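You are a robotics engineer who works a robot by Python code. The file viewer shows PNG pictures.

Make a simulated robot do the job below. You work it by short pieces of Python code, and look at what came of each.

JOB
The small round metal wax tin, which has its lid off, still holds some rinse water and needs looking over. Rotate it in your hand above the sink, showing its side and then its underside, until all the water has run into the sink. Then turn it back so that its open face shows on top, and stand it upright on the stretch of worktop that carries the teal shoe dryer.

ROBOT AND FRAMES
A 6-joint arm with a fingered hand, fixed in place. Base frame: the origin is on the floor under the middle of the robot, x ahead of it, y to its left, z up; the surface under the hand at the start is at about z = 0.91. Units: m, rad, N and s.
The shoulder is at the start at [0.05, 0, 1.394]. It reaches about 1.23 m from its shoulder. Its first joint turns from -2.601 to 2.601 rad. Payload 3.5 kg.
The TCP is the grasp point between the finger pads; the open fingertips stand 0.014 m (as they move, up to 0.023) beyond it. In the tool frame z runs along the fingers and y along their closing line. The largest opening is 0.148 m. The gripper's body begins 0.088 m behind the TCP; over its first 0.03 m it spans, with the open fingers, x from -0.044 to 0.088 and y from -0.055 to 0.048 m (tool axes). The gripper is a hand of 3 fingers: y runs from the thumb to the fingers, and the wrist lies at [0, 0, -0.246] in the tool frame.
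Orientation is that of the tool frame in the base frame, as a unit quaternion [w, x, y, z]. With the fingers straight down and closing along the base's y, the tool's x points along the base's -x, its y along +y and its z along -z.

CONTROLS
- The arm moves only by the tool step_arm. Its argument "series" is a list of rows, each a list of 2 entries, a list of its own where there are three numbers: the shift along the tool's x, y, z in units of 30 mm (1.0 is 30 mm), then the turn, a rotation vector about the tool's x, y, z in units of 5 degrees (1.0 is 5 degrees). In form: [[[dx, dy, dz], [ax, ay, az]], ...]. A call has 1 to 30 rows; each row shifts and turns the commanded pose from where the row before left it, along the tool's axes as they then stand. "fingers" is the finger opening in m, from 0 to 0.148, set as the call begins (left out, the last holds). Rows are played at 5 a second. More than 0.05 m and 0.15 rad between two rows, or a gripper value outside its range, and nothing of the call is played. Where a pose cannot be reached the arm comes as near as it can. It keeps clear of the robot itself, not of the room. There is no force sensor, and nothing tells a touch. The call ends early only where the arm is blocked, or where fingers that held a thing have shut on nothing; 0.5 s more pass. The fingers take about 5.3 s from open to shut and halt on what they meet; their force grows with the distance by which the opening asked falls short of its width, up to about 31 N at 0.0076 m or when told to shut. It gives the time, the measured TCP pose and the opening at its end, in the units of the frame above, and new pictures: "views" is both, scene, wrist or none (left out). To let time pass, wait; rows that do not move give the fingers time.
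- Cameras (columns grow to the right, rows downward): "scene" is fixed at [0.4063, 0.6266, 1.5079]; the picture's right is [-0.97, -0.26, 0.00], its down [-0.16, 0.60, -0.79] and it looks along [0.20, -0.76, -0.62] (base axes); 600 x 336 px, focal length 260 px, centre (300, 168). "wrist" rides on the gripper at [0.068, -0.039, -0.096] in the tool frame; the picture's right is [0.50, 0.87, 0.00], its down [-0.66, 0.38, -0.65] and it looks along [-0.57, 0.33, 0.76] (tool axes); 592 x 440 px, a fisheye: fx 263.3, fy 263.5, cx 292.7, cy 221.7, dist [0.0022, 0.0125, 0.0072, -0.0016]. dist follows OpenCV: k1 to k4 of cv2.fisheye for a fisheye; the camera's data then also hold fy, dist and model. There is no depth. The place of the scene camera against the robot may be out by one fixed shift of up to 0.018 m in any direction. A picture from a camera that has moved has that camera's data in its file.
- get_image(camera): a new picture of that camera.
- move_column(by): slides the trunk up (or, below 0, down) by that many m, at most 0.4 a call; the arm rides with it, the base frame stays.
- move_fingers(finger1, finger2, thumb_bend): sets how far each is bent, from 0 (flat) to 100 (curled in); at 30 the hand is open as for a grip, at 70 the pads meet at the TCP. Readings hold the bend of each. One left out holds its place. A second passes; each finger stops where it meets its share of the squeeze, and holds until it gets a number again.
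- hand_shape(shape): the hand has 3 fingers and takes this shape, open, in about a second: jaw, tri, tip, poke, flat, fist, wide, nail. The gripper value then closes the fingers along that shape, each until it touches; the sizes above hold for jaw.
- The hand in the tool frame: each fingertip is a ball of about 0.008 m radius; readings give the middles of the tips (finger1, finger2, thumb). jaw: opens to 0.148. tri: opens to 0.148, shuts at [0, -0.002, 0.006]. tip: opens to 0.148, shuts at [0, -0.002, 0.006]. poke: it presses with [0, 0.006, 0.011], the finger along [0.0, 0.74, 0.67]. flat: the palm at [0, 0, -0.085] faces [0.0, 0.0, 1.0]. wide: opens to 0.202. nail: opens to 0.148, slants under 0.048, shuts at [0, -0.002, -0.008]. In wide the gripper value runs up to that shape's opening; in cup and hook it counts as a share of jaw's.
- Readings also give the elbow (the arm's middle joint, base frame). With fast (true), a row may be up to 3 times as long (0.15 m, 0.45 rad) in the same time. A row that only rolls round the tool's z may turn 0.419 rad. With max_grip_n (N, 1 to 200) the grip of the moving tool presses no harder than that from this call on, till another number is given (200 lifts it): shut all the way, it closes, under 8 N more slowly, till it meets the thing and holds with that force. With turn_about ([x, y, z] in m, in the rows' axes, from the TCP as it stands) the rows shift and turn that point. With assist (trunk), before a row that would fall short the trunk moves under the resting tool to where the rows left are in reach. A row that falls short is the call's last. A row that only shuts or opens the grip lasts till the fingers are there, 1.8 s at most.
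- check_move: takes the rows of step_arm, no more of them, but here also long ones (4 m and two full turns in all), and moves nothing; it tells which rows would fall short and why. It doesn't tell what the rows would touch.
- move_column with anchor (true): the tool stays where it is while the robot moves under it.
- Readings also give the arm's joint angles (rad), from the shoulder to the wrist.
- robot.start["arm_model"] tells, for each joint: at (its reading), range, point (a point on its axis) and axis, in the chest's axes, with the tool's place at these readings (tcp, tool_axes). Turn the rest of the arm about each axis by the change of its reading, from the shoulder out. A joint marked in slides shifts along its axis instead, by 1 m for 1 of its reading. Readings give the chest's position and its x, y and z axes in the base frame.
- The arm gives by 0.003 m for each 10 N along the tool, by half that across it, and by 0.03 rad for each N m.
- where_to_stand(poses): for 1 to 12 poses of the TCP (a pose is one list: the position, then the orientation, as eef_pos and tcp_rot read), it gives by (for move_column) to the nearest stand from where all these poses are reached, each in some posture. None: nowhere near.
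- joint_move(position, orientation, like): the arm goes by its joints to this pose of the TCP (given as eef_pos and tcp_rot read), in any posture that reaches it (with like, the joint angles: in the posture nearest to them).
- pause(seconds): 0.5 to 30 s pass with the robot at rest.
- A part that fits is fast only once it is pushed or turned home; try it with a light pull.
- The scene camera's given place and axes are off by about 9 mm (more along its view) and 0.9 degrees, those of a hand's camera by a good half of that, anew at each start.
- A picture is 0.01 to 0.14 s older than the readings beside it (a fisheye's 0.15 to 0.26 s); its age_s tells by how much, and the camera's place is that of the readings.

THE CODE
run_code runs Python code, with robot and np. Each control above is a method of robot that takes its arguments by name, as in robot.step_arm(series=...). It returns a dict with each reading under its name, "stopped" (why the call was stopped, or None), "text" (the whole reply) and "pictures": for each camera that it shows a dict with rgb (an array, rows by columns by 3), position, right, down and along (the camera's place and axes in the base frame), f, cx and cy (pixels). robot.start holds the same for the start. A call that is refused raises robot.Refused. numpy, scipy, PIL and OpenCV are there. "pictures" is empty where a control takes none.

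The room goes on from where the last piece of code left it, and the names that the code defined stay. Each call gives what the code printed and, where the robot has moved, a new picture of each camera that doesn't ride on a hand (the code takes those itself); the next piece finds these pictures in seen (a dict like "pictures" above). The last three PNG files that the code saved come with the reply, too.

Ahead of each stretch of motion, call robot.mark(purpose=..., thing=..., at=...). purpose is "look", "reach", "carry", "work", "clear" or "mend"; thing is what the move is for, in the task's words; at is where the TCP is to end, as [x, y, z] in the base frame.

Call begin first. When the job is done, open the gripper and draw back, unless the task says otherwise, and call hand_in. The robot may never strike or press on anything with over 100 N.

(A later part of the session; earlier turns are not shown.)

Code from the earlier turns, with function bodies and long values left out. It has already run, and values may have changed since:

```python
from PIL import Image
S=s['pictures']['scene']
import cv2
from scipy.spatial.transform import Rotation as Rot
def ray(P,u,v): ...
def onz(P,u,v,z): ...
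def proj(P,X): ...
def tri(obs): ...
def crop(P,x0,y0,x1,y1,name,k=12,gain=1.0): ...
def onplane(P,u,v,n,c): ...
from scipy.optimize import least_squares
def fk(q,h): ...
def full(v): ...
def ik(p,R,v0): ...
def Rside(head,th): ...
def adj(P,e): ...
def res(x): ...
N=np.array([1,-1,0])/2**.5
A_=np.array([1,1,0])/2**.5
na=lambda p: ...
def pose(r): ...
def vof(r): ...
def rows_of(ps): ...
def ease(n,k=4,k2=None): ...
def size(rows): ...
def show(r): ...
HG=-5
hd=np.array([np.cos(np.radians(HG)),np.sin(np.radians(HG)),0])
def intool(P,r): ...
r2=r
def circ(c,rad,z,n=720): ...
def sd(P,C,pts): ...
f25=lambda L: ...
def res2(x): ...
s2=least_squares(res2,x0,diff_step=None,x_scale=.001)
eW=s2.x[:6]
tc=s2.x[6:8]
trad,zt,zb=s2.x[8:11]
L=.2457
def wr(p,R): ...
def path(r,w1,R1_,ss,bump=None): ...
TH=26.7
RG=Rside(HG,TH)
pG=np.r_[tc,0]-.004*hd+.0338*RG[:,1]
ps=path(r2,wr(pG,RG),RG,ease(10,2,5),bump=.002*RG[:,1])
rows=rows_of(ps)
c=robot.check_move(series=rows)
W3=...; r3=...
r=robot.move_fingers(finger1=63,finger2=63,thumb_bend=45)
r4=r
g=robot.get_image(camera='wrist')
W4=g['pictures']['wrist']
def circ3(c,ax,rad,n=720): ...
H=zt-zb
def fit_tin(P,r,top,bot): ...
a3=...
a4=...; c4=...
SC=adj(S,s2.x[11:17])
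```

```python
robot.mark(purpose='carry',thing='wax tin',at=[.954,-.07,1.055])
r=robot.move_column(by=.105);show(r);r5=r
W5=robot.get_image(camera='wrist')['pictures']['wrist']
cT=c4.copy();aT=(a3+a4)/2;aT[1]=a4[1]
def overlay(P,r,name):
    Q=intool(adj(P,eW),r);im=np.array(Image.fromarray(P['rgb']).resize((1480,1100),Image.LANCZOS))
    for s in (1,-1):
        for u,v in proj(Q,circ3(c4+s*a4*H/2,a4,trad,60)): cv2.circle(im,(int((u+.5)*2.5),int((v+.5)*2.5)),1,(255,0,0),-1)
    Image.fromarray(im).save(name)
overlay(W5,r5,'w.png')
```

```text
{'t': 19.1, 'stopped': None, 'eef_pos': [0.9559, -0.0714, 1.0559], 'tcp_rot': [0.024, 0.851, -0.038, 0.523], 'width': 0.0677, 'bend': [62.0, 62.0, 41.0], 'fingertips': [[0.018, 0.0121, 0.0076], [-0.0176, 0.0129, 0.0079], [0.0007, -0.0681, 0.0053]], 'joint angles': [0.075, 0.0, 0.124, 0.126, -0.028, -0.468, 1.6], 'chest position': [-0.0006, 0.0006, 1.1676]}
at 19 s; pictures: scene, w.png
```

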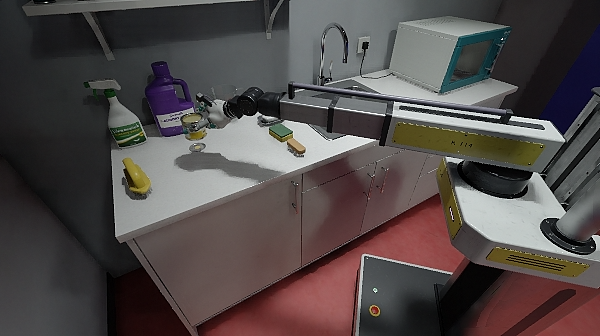

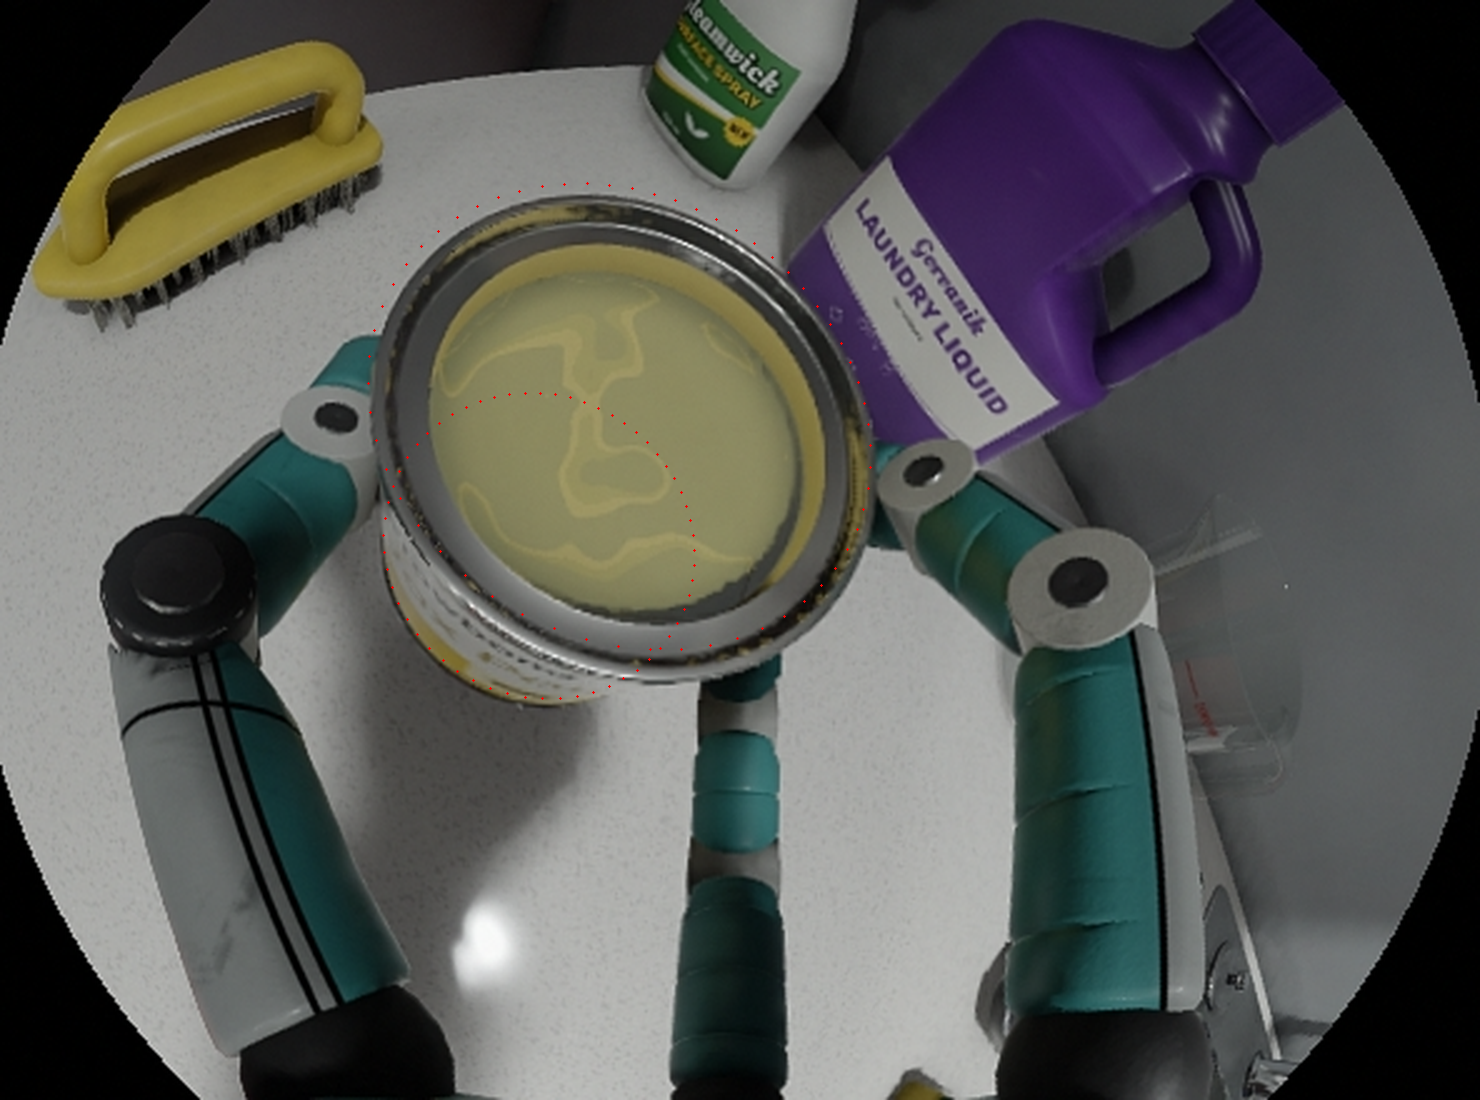

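```python
c5,a5=fit_tin(W5,r5,f25([(371,395),(385,320),(430,253),(500,210),(590,194),(680,210),(760,258),(830,340),(873,445),(873,525)]),f25([(386,585),(422,645),(478,689),(545,708),(600,703)]))
cT=c5;aT=a5
def fromna(n,a): return n*N+a*A_
PS=fromna(.72,-.07);AZ=-54;PSI=38
p5,R5=pose(r5);h5=np.degrees(np.arctan2(R5[1,2],R5[0,2]))
RS=Rot.from_euler('z',AZ+PSI-h5,degrees=True).as_matrix()@R5
def pourposes(R_,zw,cxy,angs):
    ax=np.array([np.cos(np.radians(AZ)),np.sin(np.radians(AZ)),0]);out=[]
    for t in angs:
        Q=Rot.from_rotvec(-ax*np.radians(t)).as_matrix()@R_;p=np.r_[cxy[:2],0]-Q@cT;p[2]=zw+L*Q[2,2];out.append((p,Q))
    return out
zw=wr(p5,R5)[2];v=np.array([1.2,.05,.9,-.9,.5,zw])
for t,(p,Q) in zip(range(0,181,15),pourposes(RS,zw,PS,range(0,181,15))):
    v=ik(p,Q,v);C=circ3(p+Q@(cT+aT*H/2),Q@aT,trad,72);print(t,v,'lip',na(C[C[:,2].argmin()]),'wrist',na(wr(p,Q))[:2])
pS=pourposes(RS,zw,PS,[0])[0][0]
ps=path(r5,wr(pS,RS),RS,ease(27,10),bump=.015*N);rows=rows_of(ps);print(size(rows),ps[-1][0])
v=vof(r5);vs=[]
for p,Q in ps: v=ik(p,Q,v);vs.append(v)
print(np.min(vs,0),np.max(vs,0),np.abs(np.diff(vs,axis=0)).max(0))
c=robot.check_move(series=rows);print(c['text'])
if c['text'].startswith('every row'):
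    robot.mark(purpose='carry',thing='wax tin',at=ps[-1][0].round(3).tolist())
    r=robot.step_arm(series=rows);show(r);r6=r
    W6=robot.get_image(camera='wrist')['pictures']['wrist'];overlay(W6,r6,'w.png')
    crop(robot.get_image(camera='scene')['pictures']['scene'],265,10,445,150,'a.png',8,1.2)
```

```text
cost 6.64 tool c [-0.0014 -0.0251  0.0017] ax [ 0.8872  0.0078 -0.4614] base c [ 0.959  -0.0465  1.0539] ax [-0.0115 -0.0057  0.9999]
0 [ 1.2199  0.058   1.0112 -1.0171  0.3171  1.1668] lip [ 0.7014 -0.1022  1.088 ] wrist [ 0.5397 -0.1986]
15 [ 1.1592  0.0538  0.765  -0.9301  0.3031  1.1668] lip [ 0.7269 -0.0264  1.042 ] wrist [ 0.5451 -0.1645]
30 [ 1.0817  0.05    0.4783 -0.8478  0.3488  1.1668] lip [ 0.7259 -0.0214  1.0036] wrist [ 0.5518 -0.1223]
45 [ 0.9927  0.0478  0.1464 -0.7972  0.4531  1.1668] lip [ 0.7262 -0.0199  0.9763] wrist [ 0.5593 -0.0748]
60 [ 0.8991  0.0477 -0.2063 -0.7991  0.5828  1.1668] lip [ 0.7277 -0.0221  0.962 ] wrist [ 0.5672 -0.0253]
75 [ 0.8087  0.0498 -0.5366 -0.8532  0.6849  1.1668] lip [ 0.7273 -0.0273  0.9617] wrist [0.5748 0.0228]
90 [ 0.7289  0.0536 -0.8214 -0.9381  0.7275  1.1668] lip [ 0.7257 -0.0354  0.9753] wrist [0.5817 0.0663]
105 [ 0.665   0.0581 -1.066  -1.0267  0.7104  1.1668] lip [ 0.7235 -0.0458  1.002 ] wrist [0.5874 0.1022]
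120 [ 0.6203  0.0619 -1.2861 -1.0972  0.6483  1.1668] lip [ 0.722  -0.0579  1.0399] wrist [0.5915 0.128 ]
135 [ 0.5966  0.0643 -1.4944 -1.1357  0.5593  1.1668] lip [ 0.7185 -0.0706  1.0865] wrist [0.5937 0.1421]
150 [ 0.5945  0.0645 -1.6995 -1.1355  0.4613  1.1668] lip [ 0.7164 -0.0835  1.1386] wrist [0.5939 0.1433]
165 [ 0.6141  0.0625 -1.9076 -1.0966  0.3725  1.1668] lip [ 0.7158 -0.0956  1.1925] wrist [0.592  0.1317]
180 [ 0.6547  0.0589 -2.127  -1.026   0.3106  1.1668] lip [ 0.7263 -0.1057  1.2447] wrist [0.5883 0.1081]
(np.float64(0.04228411073914172), np.float64(0.011103267701887732)) [ 0.4519 -0.5825  1.0559]
[ 0.075   0.0417 -0.0305 -1.0171  0.3171  1.1668] [ 1.2199  0.1248  1.0112 -0.4686  1.604   1.1668] [0.0769 0.0084 0.0851 0.0487 0.0979 0.    ]
every row is in reach
fingertips at the last pose, as now bent (base frame): [[0.465, -0.6, 1.068], [0.449, -0.596, 1.036], [0.477, -0.52, 1.053]]
{'t': 25.7, 'stopped': None, 'eef_pos': [0.4539, -0.5847, 1.0564], 'tcp_rot': [0.072, 0.844, -0.114, 0.519], 'width': 0.0675, 'bend': [62.0, 62.0, 41.0], 'fingertips': [[0.0178, 0.0121, 0.0059], [-0.0176, 0.0129, 0.0079], [0.0007, -0.0681, 0.0053]], 'joint angles': [1.218, 0.0, 0.059, 0.059, 1.014, -1.021, 0.311], 'chest position': [-0.0009, 0.0004, 1.1676]}
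at 26 s; pictures: scene, w.png, a.png
```

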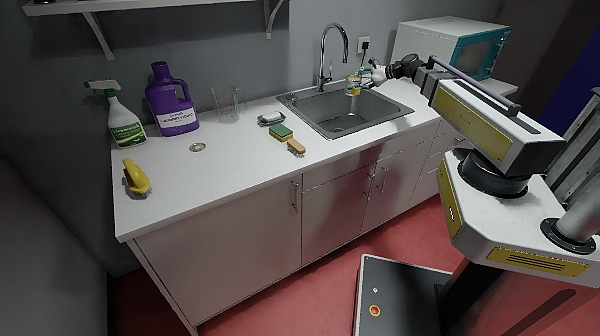

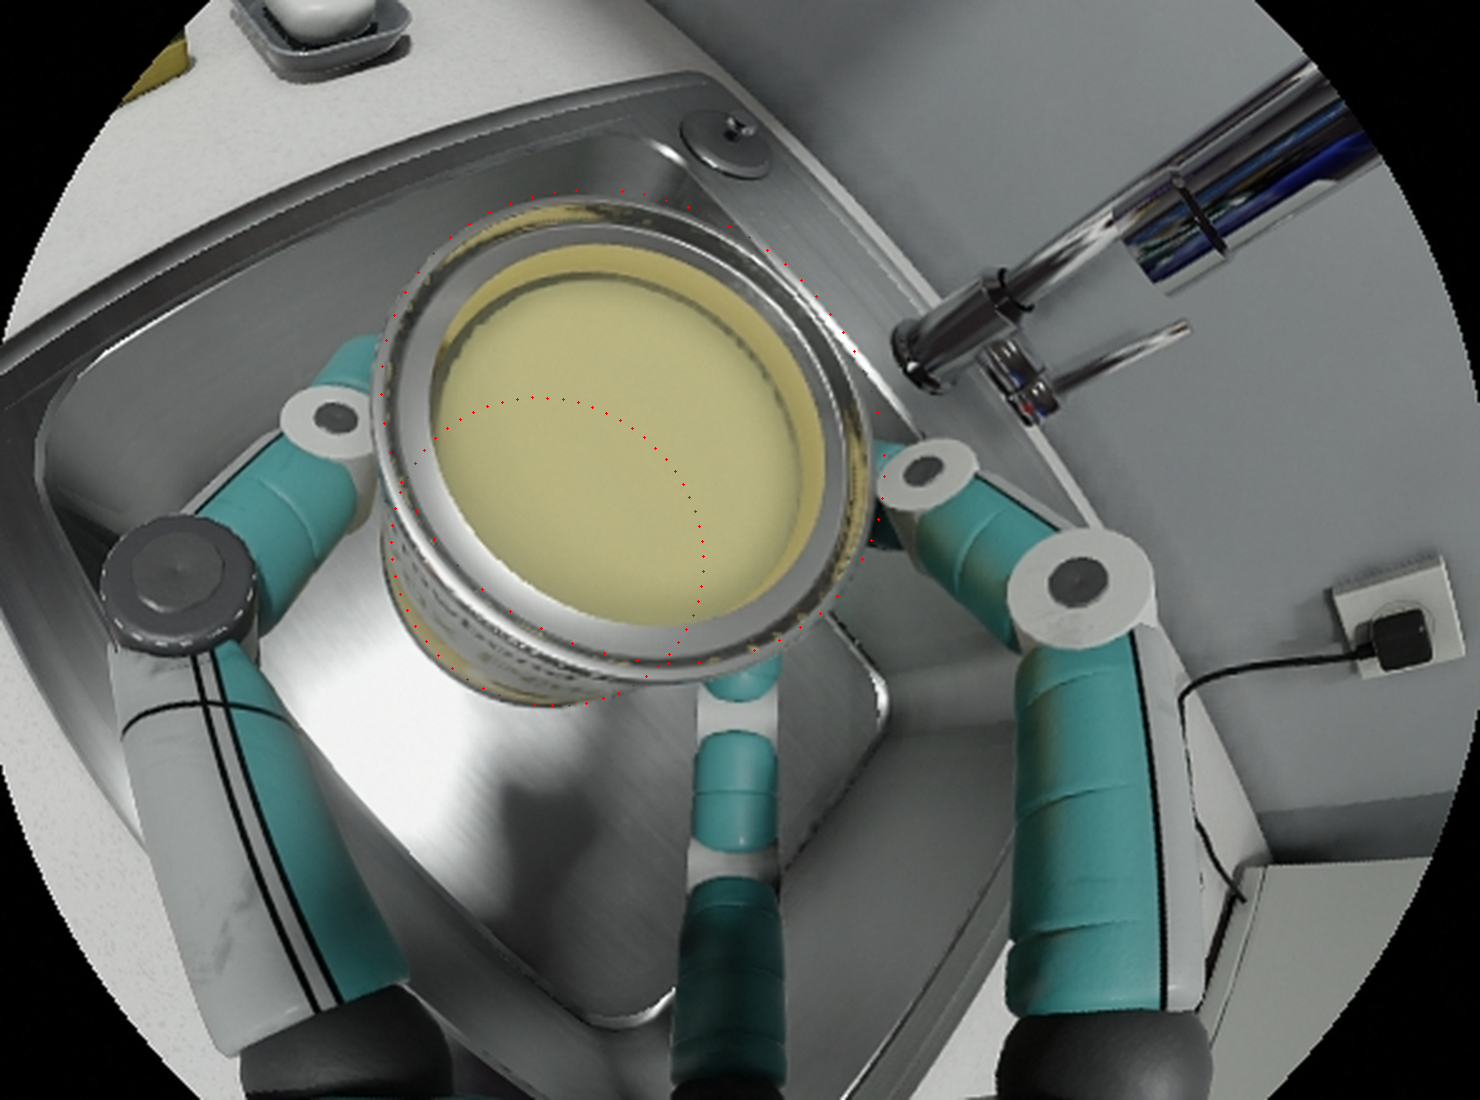

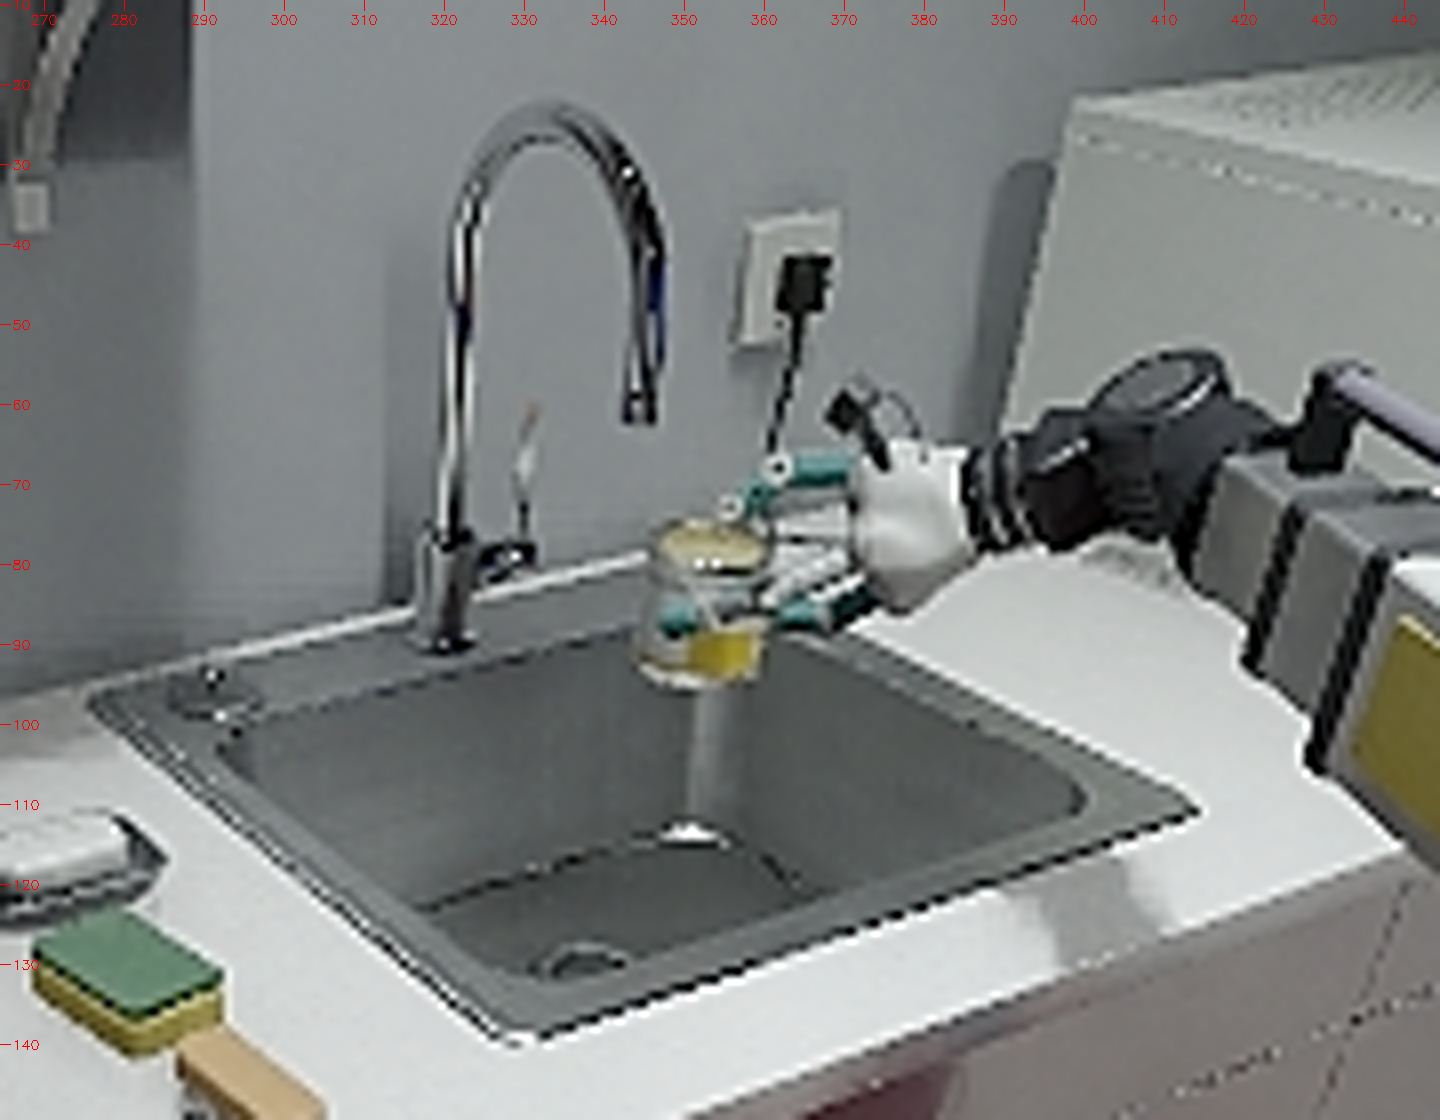

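```python
W6C=adj(W6,eW)
sp,e=tri([(SC,344.3,62),(W6C,*f25([1145,265]))]);print('spout',na(sp),e)
print('tap',na(onz(W6C,*f25([918,358]),.915)),'dryBL',na(onz(W6C,*f25([1245,868]),.92)),'dry side',na(onz(W6C,*f25([1210,1040]),.92)))
for uv in ((140,838),(60,700),(850,1095),(300,215),(800,280)): print(uv,na(onz(W6C,*f25(uv),.912)))
p6,R6=pose(r6);zw=wr(p6,R6)[2];C6=p6+R6@cT;print(na(C6),R6@aT,np.linalg.norm((sp-C6)[:2]))
ps=pourposes(R6,zw,C6,90*ease(28,8,3));rows=rows_of(ps);print(size(rows))
c=robot.check_move(series=rows);print(c['text'])
if c['text'].startswith('every row') and np.linalg.norm((sp-C6)[:2])>.09:
    robot.mark(purpose='work',thing='wax tin: turn it above the sink to show its side and pour out the water',at=ps[-1][0].round(3).tolist())
    r=robot.step_arm(series=rows,views='both');show(r);r7=r
    W7=r['pictures']['wrist'];overlay(W7,r7,'w.png')
    crop(r['pictures']['scene'],265,10,445,150,'a.png',8,1.2)
```

```text
spout [ 0.8488 -0.1046  1.1133] [0.0008284453169461497, 0.0008340269072916026]
tap [ 1.0237 -0.0966  0.915 ] dryBL [ 1.0353 -0.6487  0.92  ] dry side [ 0.8806 -0.6965  0.92  ]
(140, 838) [ 0.5683 -0.0422  0.912 ]
(60, 700) [0.572  0.0148 0.912 ]
(850, 1095) [ 0.6846 -0.3351  0.912 ]
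(300, 215) [0.761  0.1462 0.912 ]
(800, 280) [ 0.9849 -0.0153  0.912 ]
[ 0.7228 -0.0702  1.0543] [-0.0127 -0.0013  0.9999] 0.13063861673361937
(np.float64(0.006892614743332169), np.float64(0.06980732789107102))
every row is in reach
fingertips at the last pose, as now bent (base frame): [[0.494, -0.578, 1.031], [0.461, -0.588, 1.041], [0.448, -0.541, 0.974]]
{'t': 31.6, 'stopped': None, 'eef_pos': [0.4721, -0.5696, 1.0316], 'tcp_rot': [0.466, 0.864, 0.176, -0.067], 'width': 0.0677, 'bend': [62.0, 62.0, 41.0], 'fingertips': [[0.0178, 0.0121, 0.0059], [-0.0176, 0.0129, 0.0079], [0.0004, -0.0686, 0.0052]], 'joint angles': [0.73, 0.0, 0.054, 0.056, -0.813, -0.941, 0.719], 'chest position': [-0.0008, 0.0004, 1.1678]}
at 32 s; pictures: scene, w.png, a.png
```

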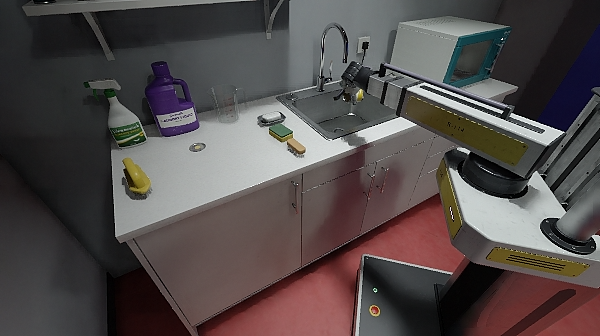

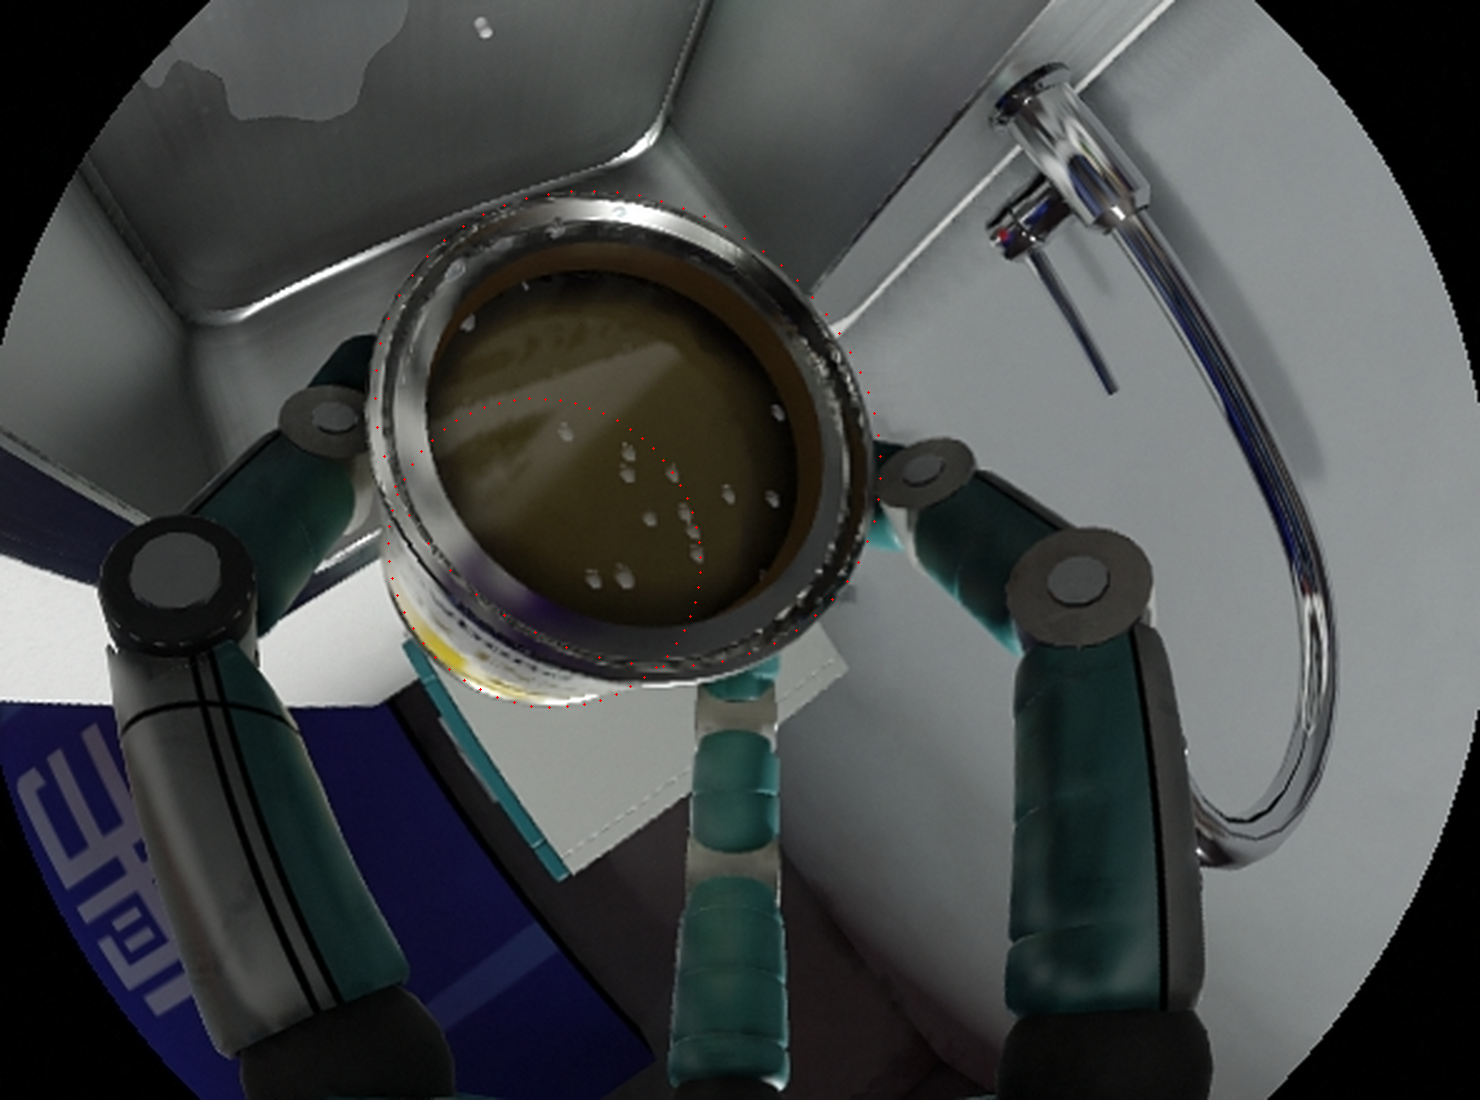

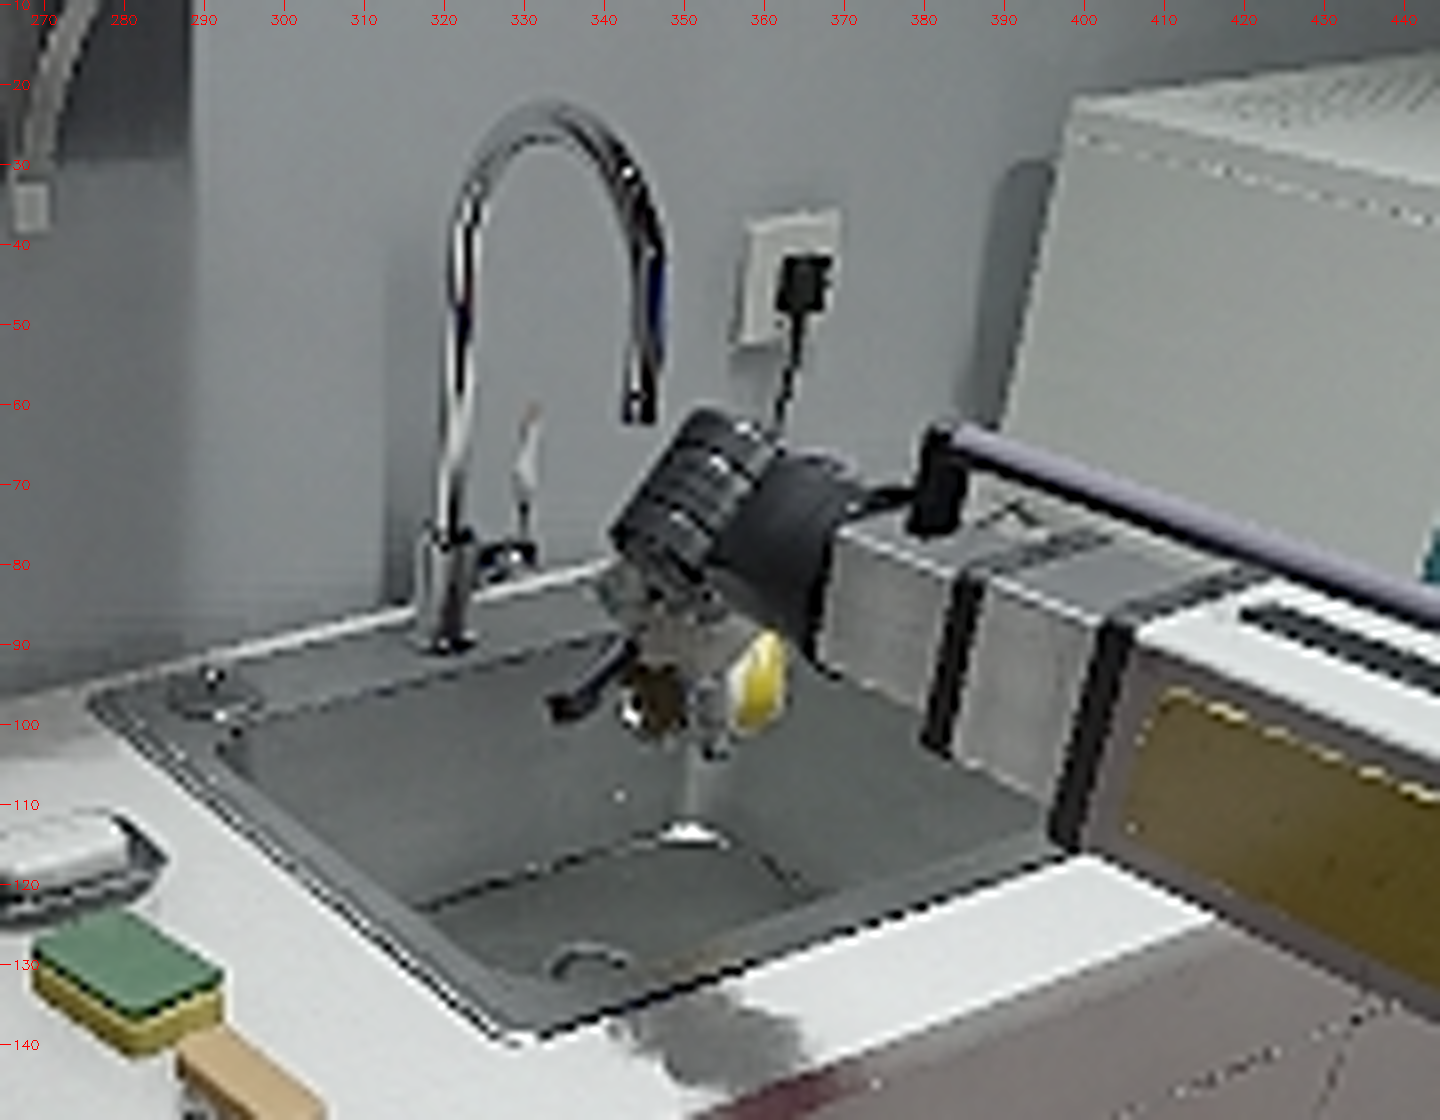

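```python
ps=pourposes(R6,zw,C6,np.r_[[90]*4,90+90*ease(19,4,5)]);rows=rows_of(ps);print(size(rows),len(rows))
c=robot.check_move(series=rows);print(c['text'])
if c['text'].startswith('every row'):
    robot.mark(purpose='work',thing='wax tin: turn it over above the sink to show its underside and drain it',at=ps[-1][0].round(3).tolist())
    r=robot.step_arm(series=rows,views='wrist');show(r);overlay(r['pictures']['wrist'],r,'w0.png')
    r=robot.pause(seconds=2.5);r8=r;show(r);print(pose(r)[1]@aT,na(pose(r)[0]+pose(r)[1]@cT))
    W8=robot.get_image(camera='wrist')['pictures']['wrist'];crop(W8,0,0,592,440,'w.png',2.5,1.5)
    crop(robot.get_image(camera='scene')['pictures']['scene'],265,10,445,150,'a.png',8,1.2)
```

```text
(np.float64(0.019036777694767568), np.float64(0.10833302286212926)) 23
every row is in reach
fingertips at the last pose, as now bent (base frame): [[0.498, -0.575, 1.264], [0.499, -0.56, 1.296], [0.417, -0.563, 1.279]]
{'t': 38.6, 'stopped': None, 'eef_pos': [0.4867, -0.5621, 1.2773], 'tcp_rot': [-0.586, -0.381, -0.363, 0.616], 'width': 0.0677, 'bend': [62.0, 63.0, 41.0], 'fingertips': [[0.0178, 0.0121, 0.0059], [-0.0169, 0.0127, 0.007], [0.0004, -0.0686, 0.0052]], 'joint angles': [0.653, 0.0, 0.061, 0.061, -2.114, -1.037, 0.295], 'chest position': [-0.0011, -0.001, 1.1665]}
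{'t': 41.1, 'stopped': None, 'eef_pos': [0.4867, -0.5621, 1.2773], 'tcp_rot': [-0.586, -0.381, -0.365, 0.615], 'width': 0.0677, 'bend': [62.0, 63.0, 41.0], 'fingertips': [[0.0178, 0.0121, 0.0059], [-0.0169, 0.0127, 0.007], [0.0004, -0.0686, 0.0052]], 'joint angles': [0.653, 0.0, 0.061, 0.061, -2.114, -1.038, 0.297], 'chest position': [-0.0011, -0.001, 1.1665]}
[ 0.0063  0.0201 -0.9998] [ 0.7236 -0.0709  1.2793]
at 41 s; pictures: scene, w0.png, w.png, a.png
```

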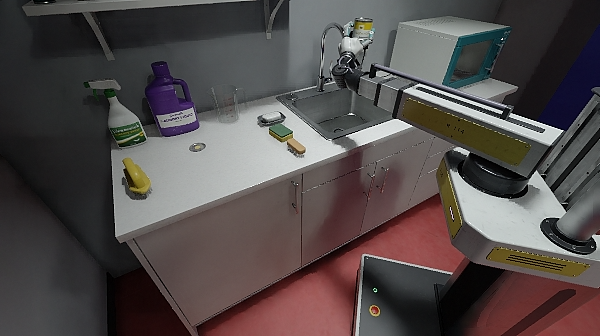

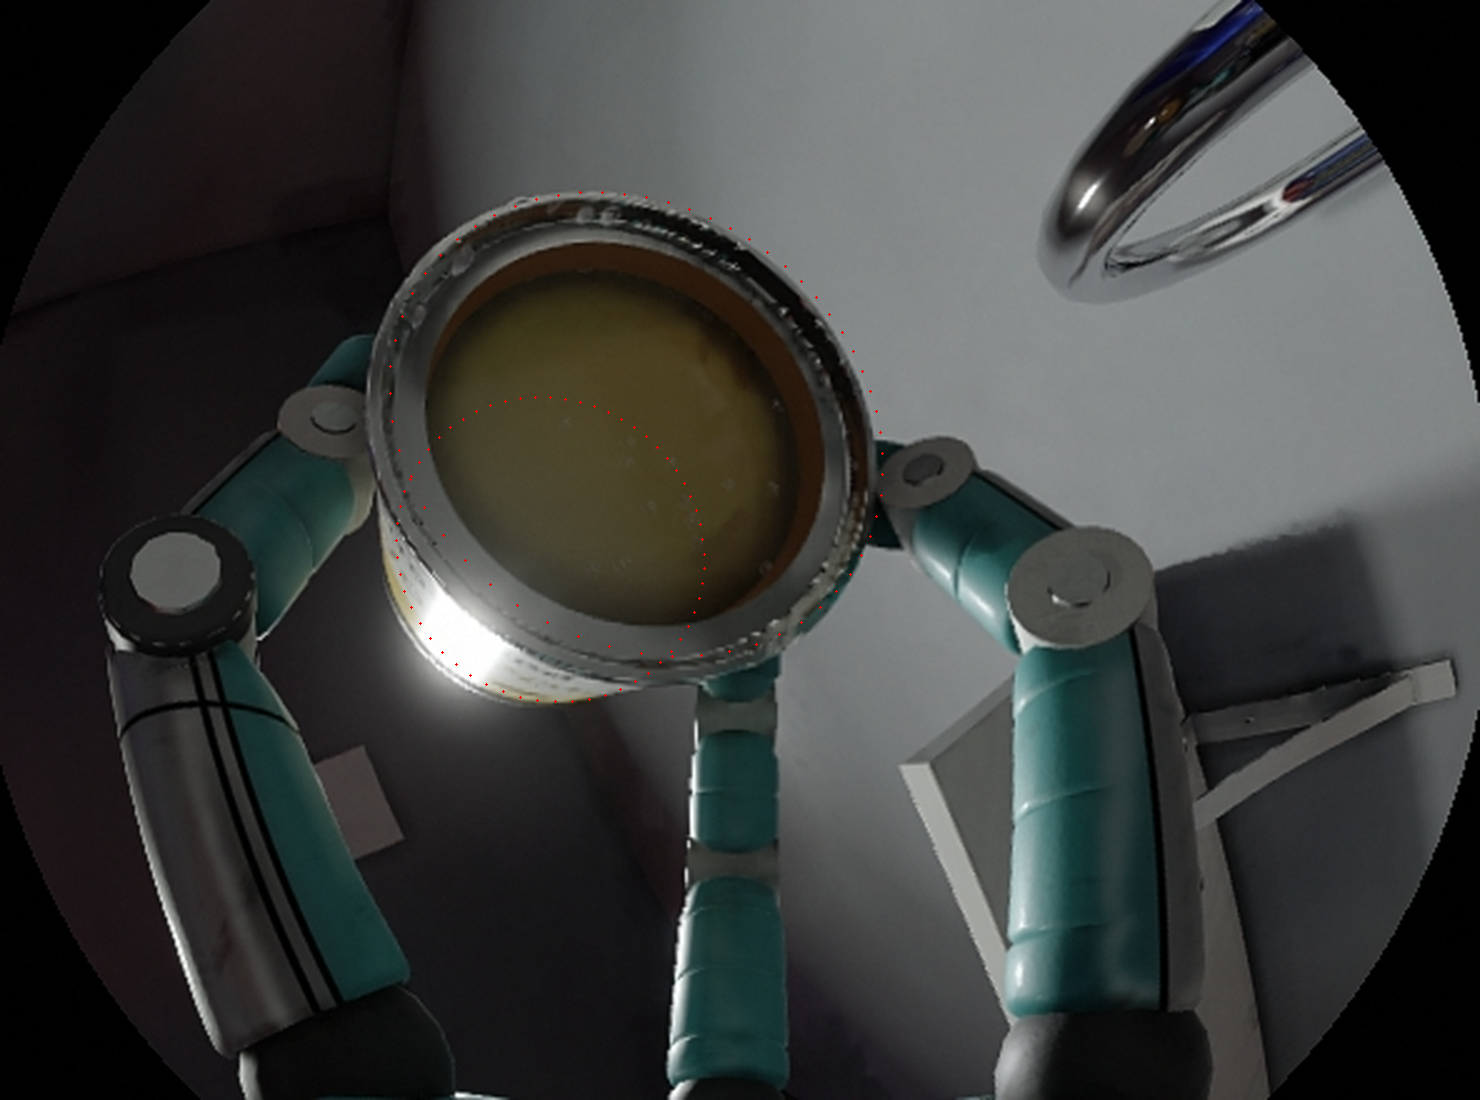

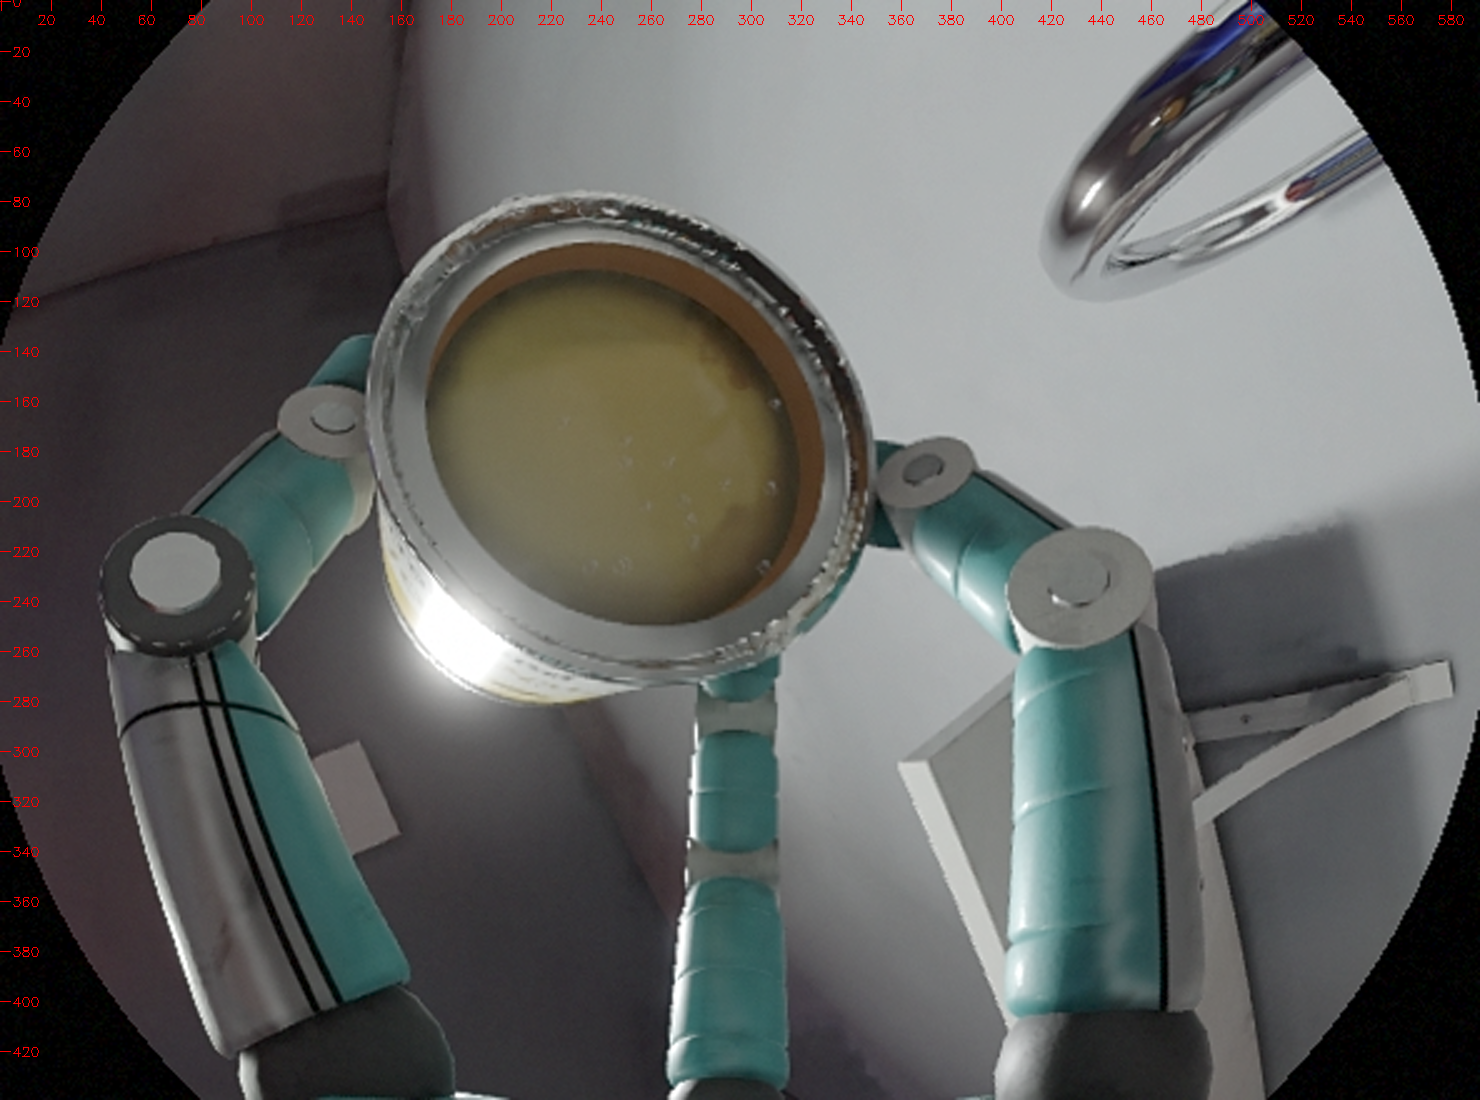

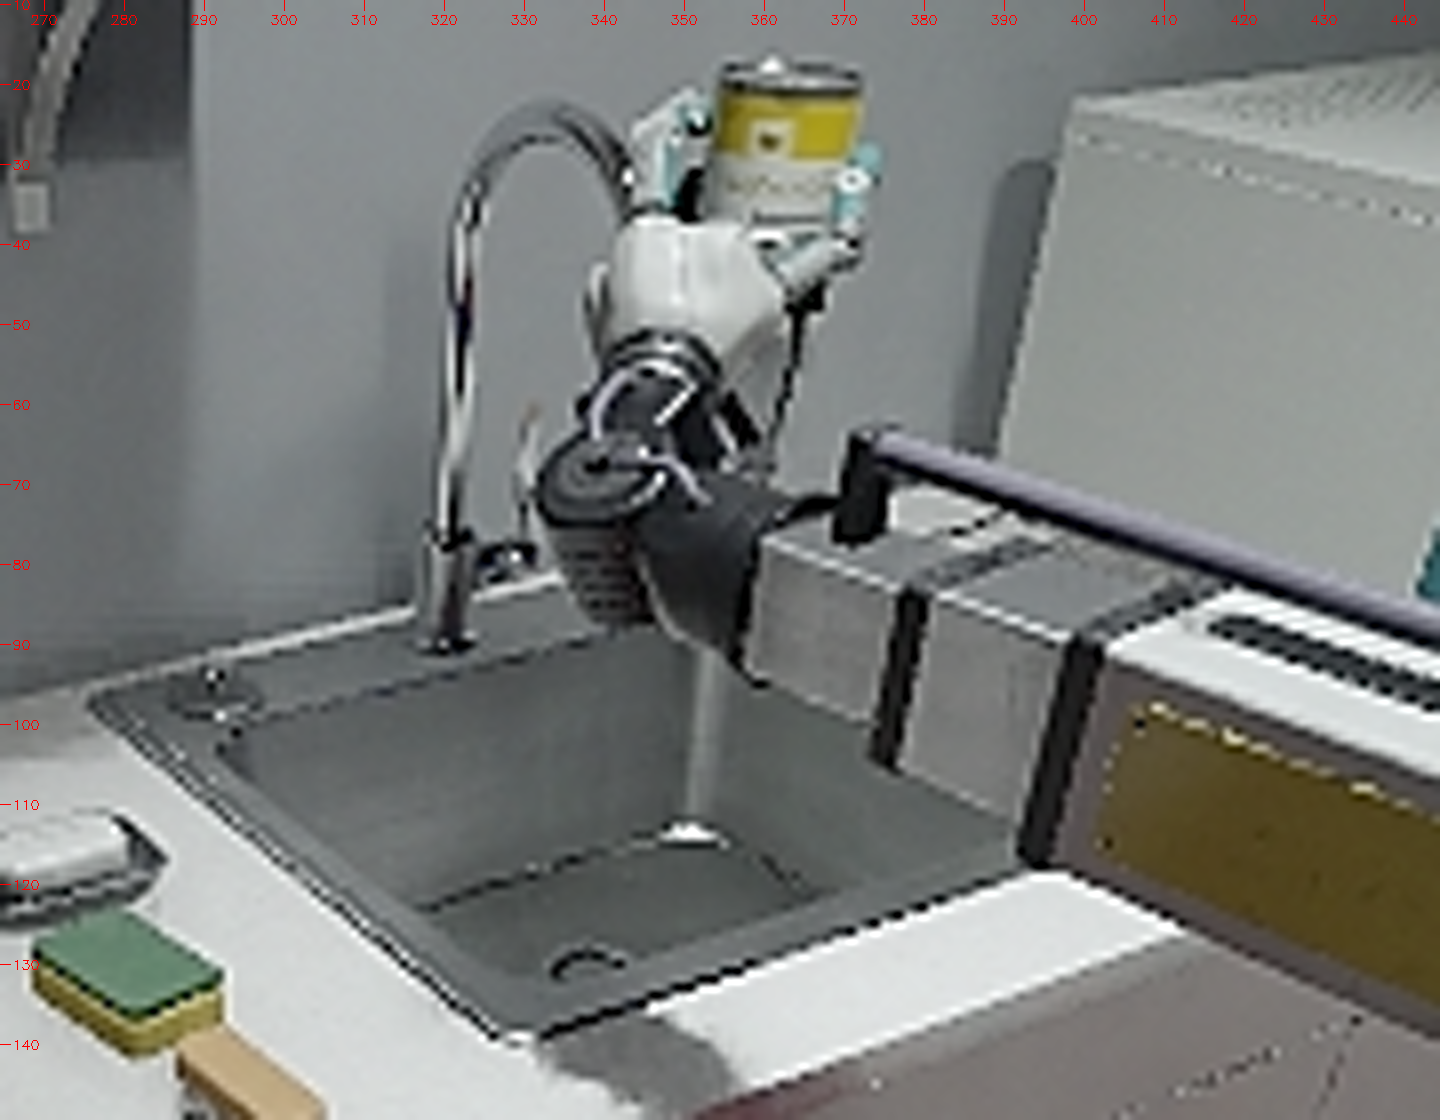

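```python
p8,R8=pose(r8);zw=wr(p8,R8)[2];C8=p8+R8@cT
aU=(a3+a4+a5)/3;aU/=np.linalg.norm(aU);thU=np.degrees(np.arctan2(-aU[2],aU[0]));print(aU,thU)
ax=np.array([np.cos(np.radians(AZ)),np.sin(np.radians(AZ)),0])
RU=Rside(-36,thU);Rb=Rot.from_rotvec(ax*np.pi).as_matrix()@R8;corr=Rot.from_matrix(RU@Rb.T).as_rotvec()
CE=fromna(.705,-.10)
ps=[]
for s in ease(28,4,4):
    Q=(Rot.from_rotvec(corr*s*s)*Rot.from_rotvec(ax*np.pi*s)).as_matrix()@R8;p=C8+(CE-C8)*s-Q@cT;p[2]=zw+L*Q[2,2];ps.append((p,Q))
rows=rows_of(ps);print(size(rows))
v=vof(r8);vs=[]
for p,Q in ps: v=ik(p,Q,v);vs.append(v)
print(np.min(vs,0),np.max(vs,0),np.abs(np.diff(vs,axis=0)).max(0),min(p[2] for p,Q in ps))
c=robot.check_move(series=rows);print(c['text'])
assert c['text'].startswith('every row') and size(rows)[1]<.15
robot.mark(purpose='work',thing='wax tin: turn it back so its open face is on top',at=ps[-1][0].round(3).tolist())
r=robot.step_arm(series=rows,views='wrist');show(r);r9=r;overlay(r['pictures']['wrist'],r,'w0.png')
assert r['stopped'] is None and r['width']>.064
PP=fromna(.605,-.545);RP=Rside(-55,thU)
ps=path(r9,wr(PP-RP@cT,RP),RP,ease(17,5));rows=rows_of(ps);print(size(rows),ps[-1][0])
c=robot.check_move(series=rows);print(c['text'])
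assert c['text'].startswith('every row')
robot.mark(purpose='carry',thing='wax tin',at=[*ps[-1][0][:2].round(3).tolist(),.951])
r=robot.step_arm(series=rows);show(r);r10=r
W10=robot.get_image(camera='wrist')['pictures']['wrist'];overlay(W10,r10,'w.png')
crop(robot.get_image(camera='scene')['pictures']['scene'],340,10,520,150,'a.png',8,1.2)
```

```text
[ 0.8907  0.0023 -0.4547] 27.04308290683031
(np.float64(0.023131058536089523), np.float64(0.1333556277191206))
[ 0.602   0.0282 -2.1128 -1.1509  0.2965  1.1683] [ 1.1882  0.0662  0.8053 -0.7156  0.7918  1.1683] [0.0428 0.0026 0.1469 0.0395 0.0498 0.    ] 0.9920319279203873
every row is in reach
fingertips at the last pose, as now bent (base frame): [[0.416, -0.607, 1.07], [0.403, -0.599, 1.038], [0.456, -0.536, 1.054]]
{'t': 47.2, 'stopped': None, 'eef_pos': [0.4112, -0.5909, 1.0565], 'tcp_rot': [0.164, 0.811, -0.261, 0.498], 'width': 0.0676, 'bend': [62.0, 63.0, 41.0], 'fingertips': [[0.0178, 0.0121, 0.0059], [-0.0184, 0.013, 0.0061], [0.0004, -0.0686, 0.0052]], 'joint angles': [1.19, 0.0, 0.028, 0.028, 0.813, -0.714, 0.614], 'chest position': [-0.0011, -0.0011, 1.1661]}
(np.float64(0.038096150120451804), np.float64(0.027802900510305015)) [ 0.0214 -0.8269  1.0555]
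every row is in reach
fingertips at the last pose, as now bent (base frame): [[0.02, -0.843, 1.068], [0.01, -0.831, 1.035], [0.081, -0.789, 1.052]]
{'t': 51.0, 'stopped': None, 'eef_pos': [0.0224, -0.8247, 1.0542], 'tcp_rot': [0.238, 0.757, -0.397, 0.462], 'width': 0.0676, 'bend': [62.0, 63.0, 41.0], 'fingertips': [[0.0178, 0.0121, 0.0059], [-0.0184, 0.013, 0.0061], [0.0004, -0.0686, 0.0052]], 'joint angles': [1.803, 0.0, 0.112, 0.112, 0.965, -0.937, 0.394], 'chest position': [-0.0012, -0.0011, 1.1661]}
at 51 s; pictures: scene, w0.png, w.png, a.png
```

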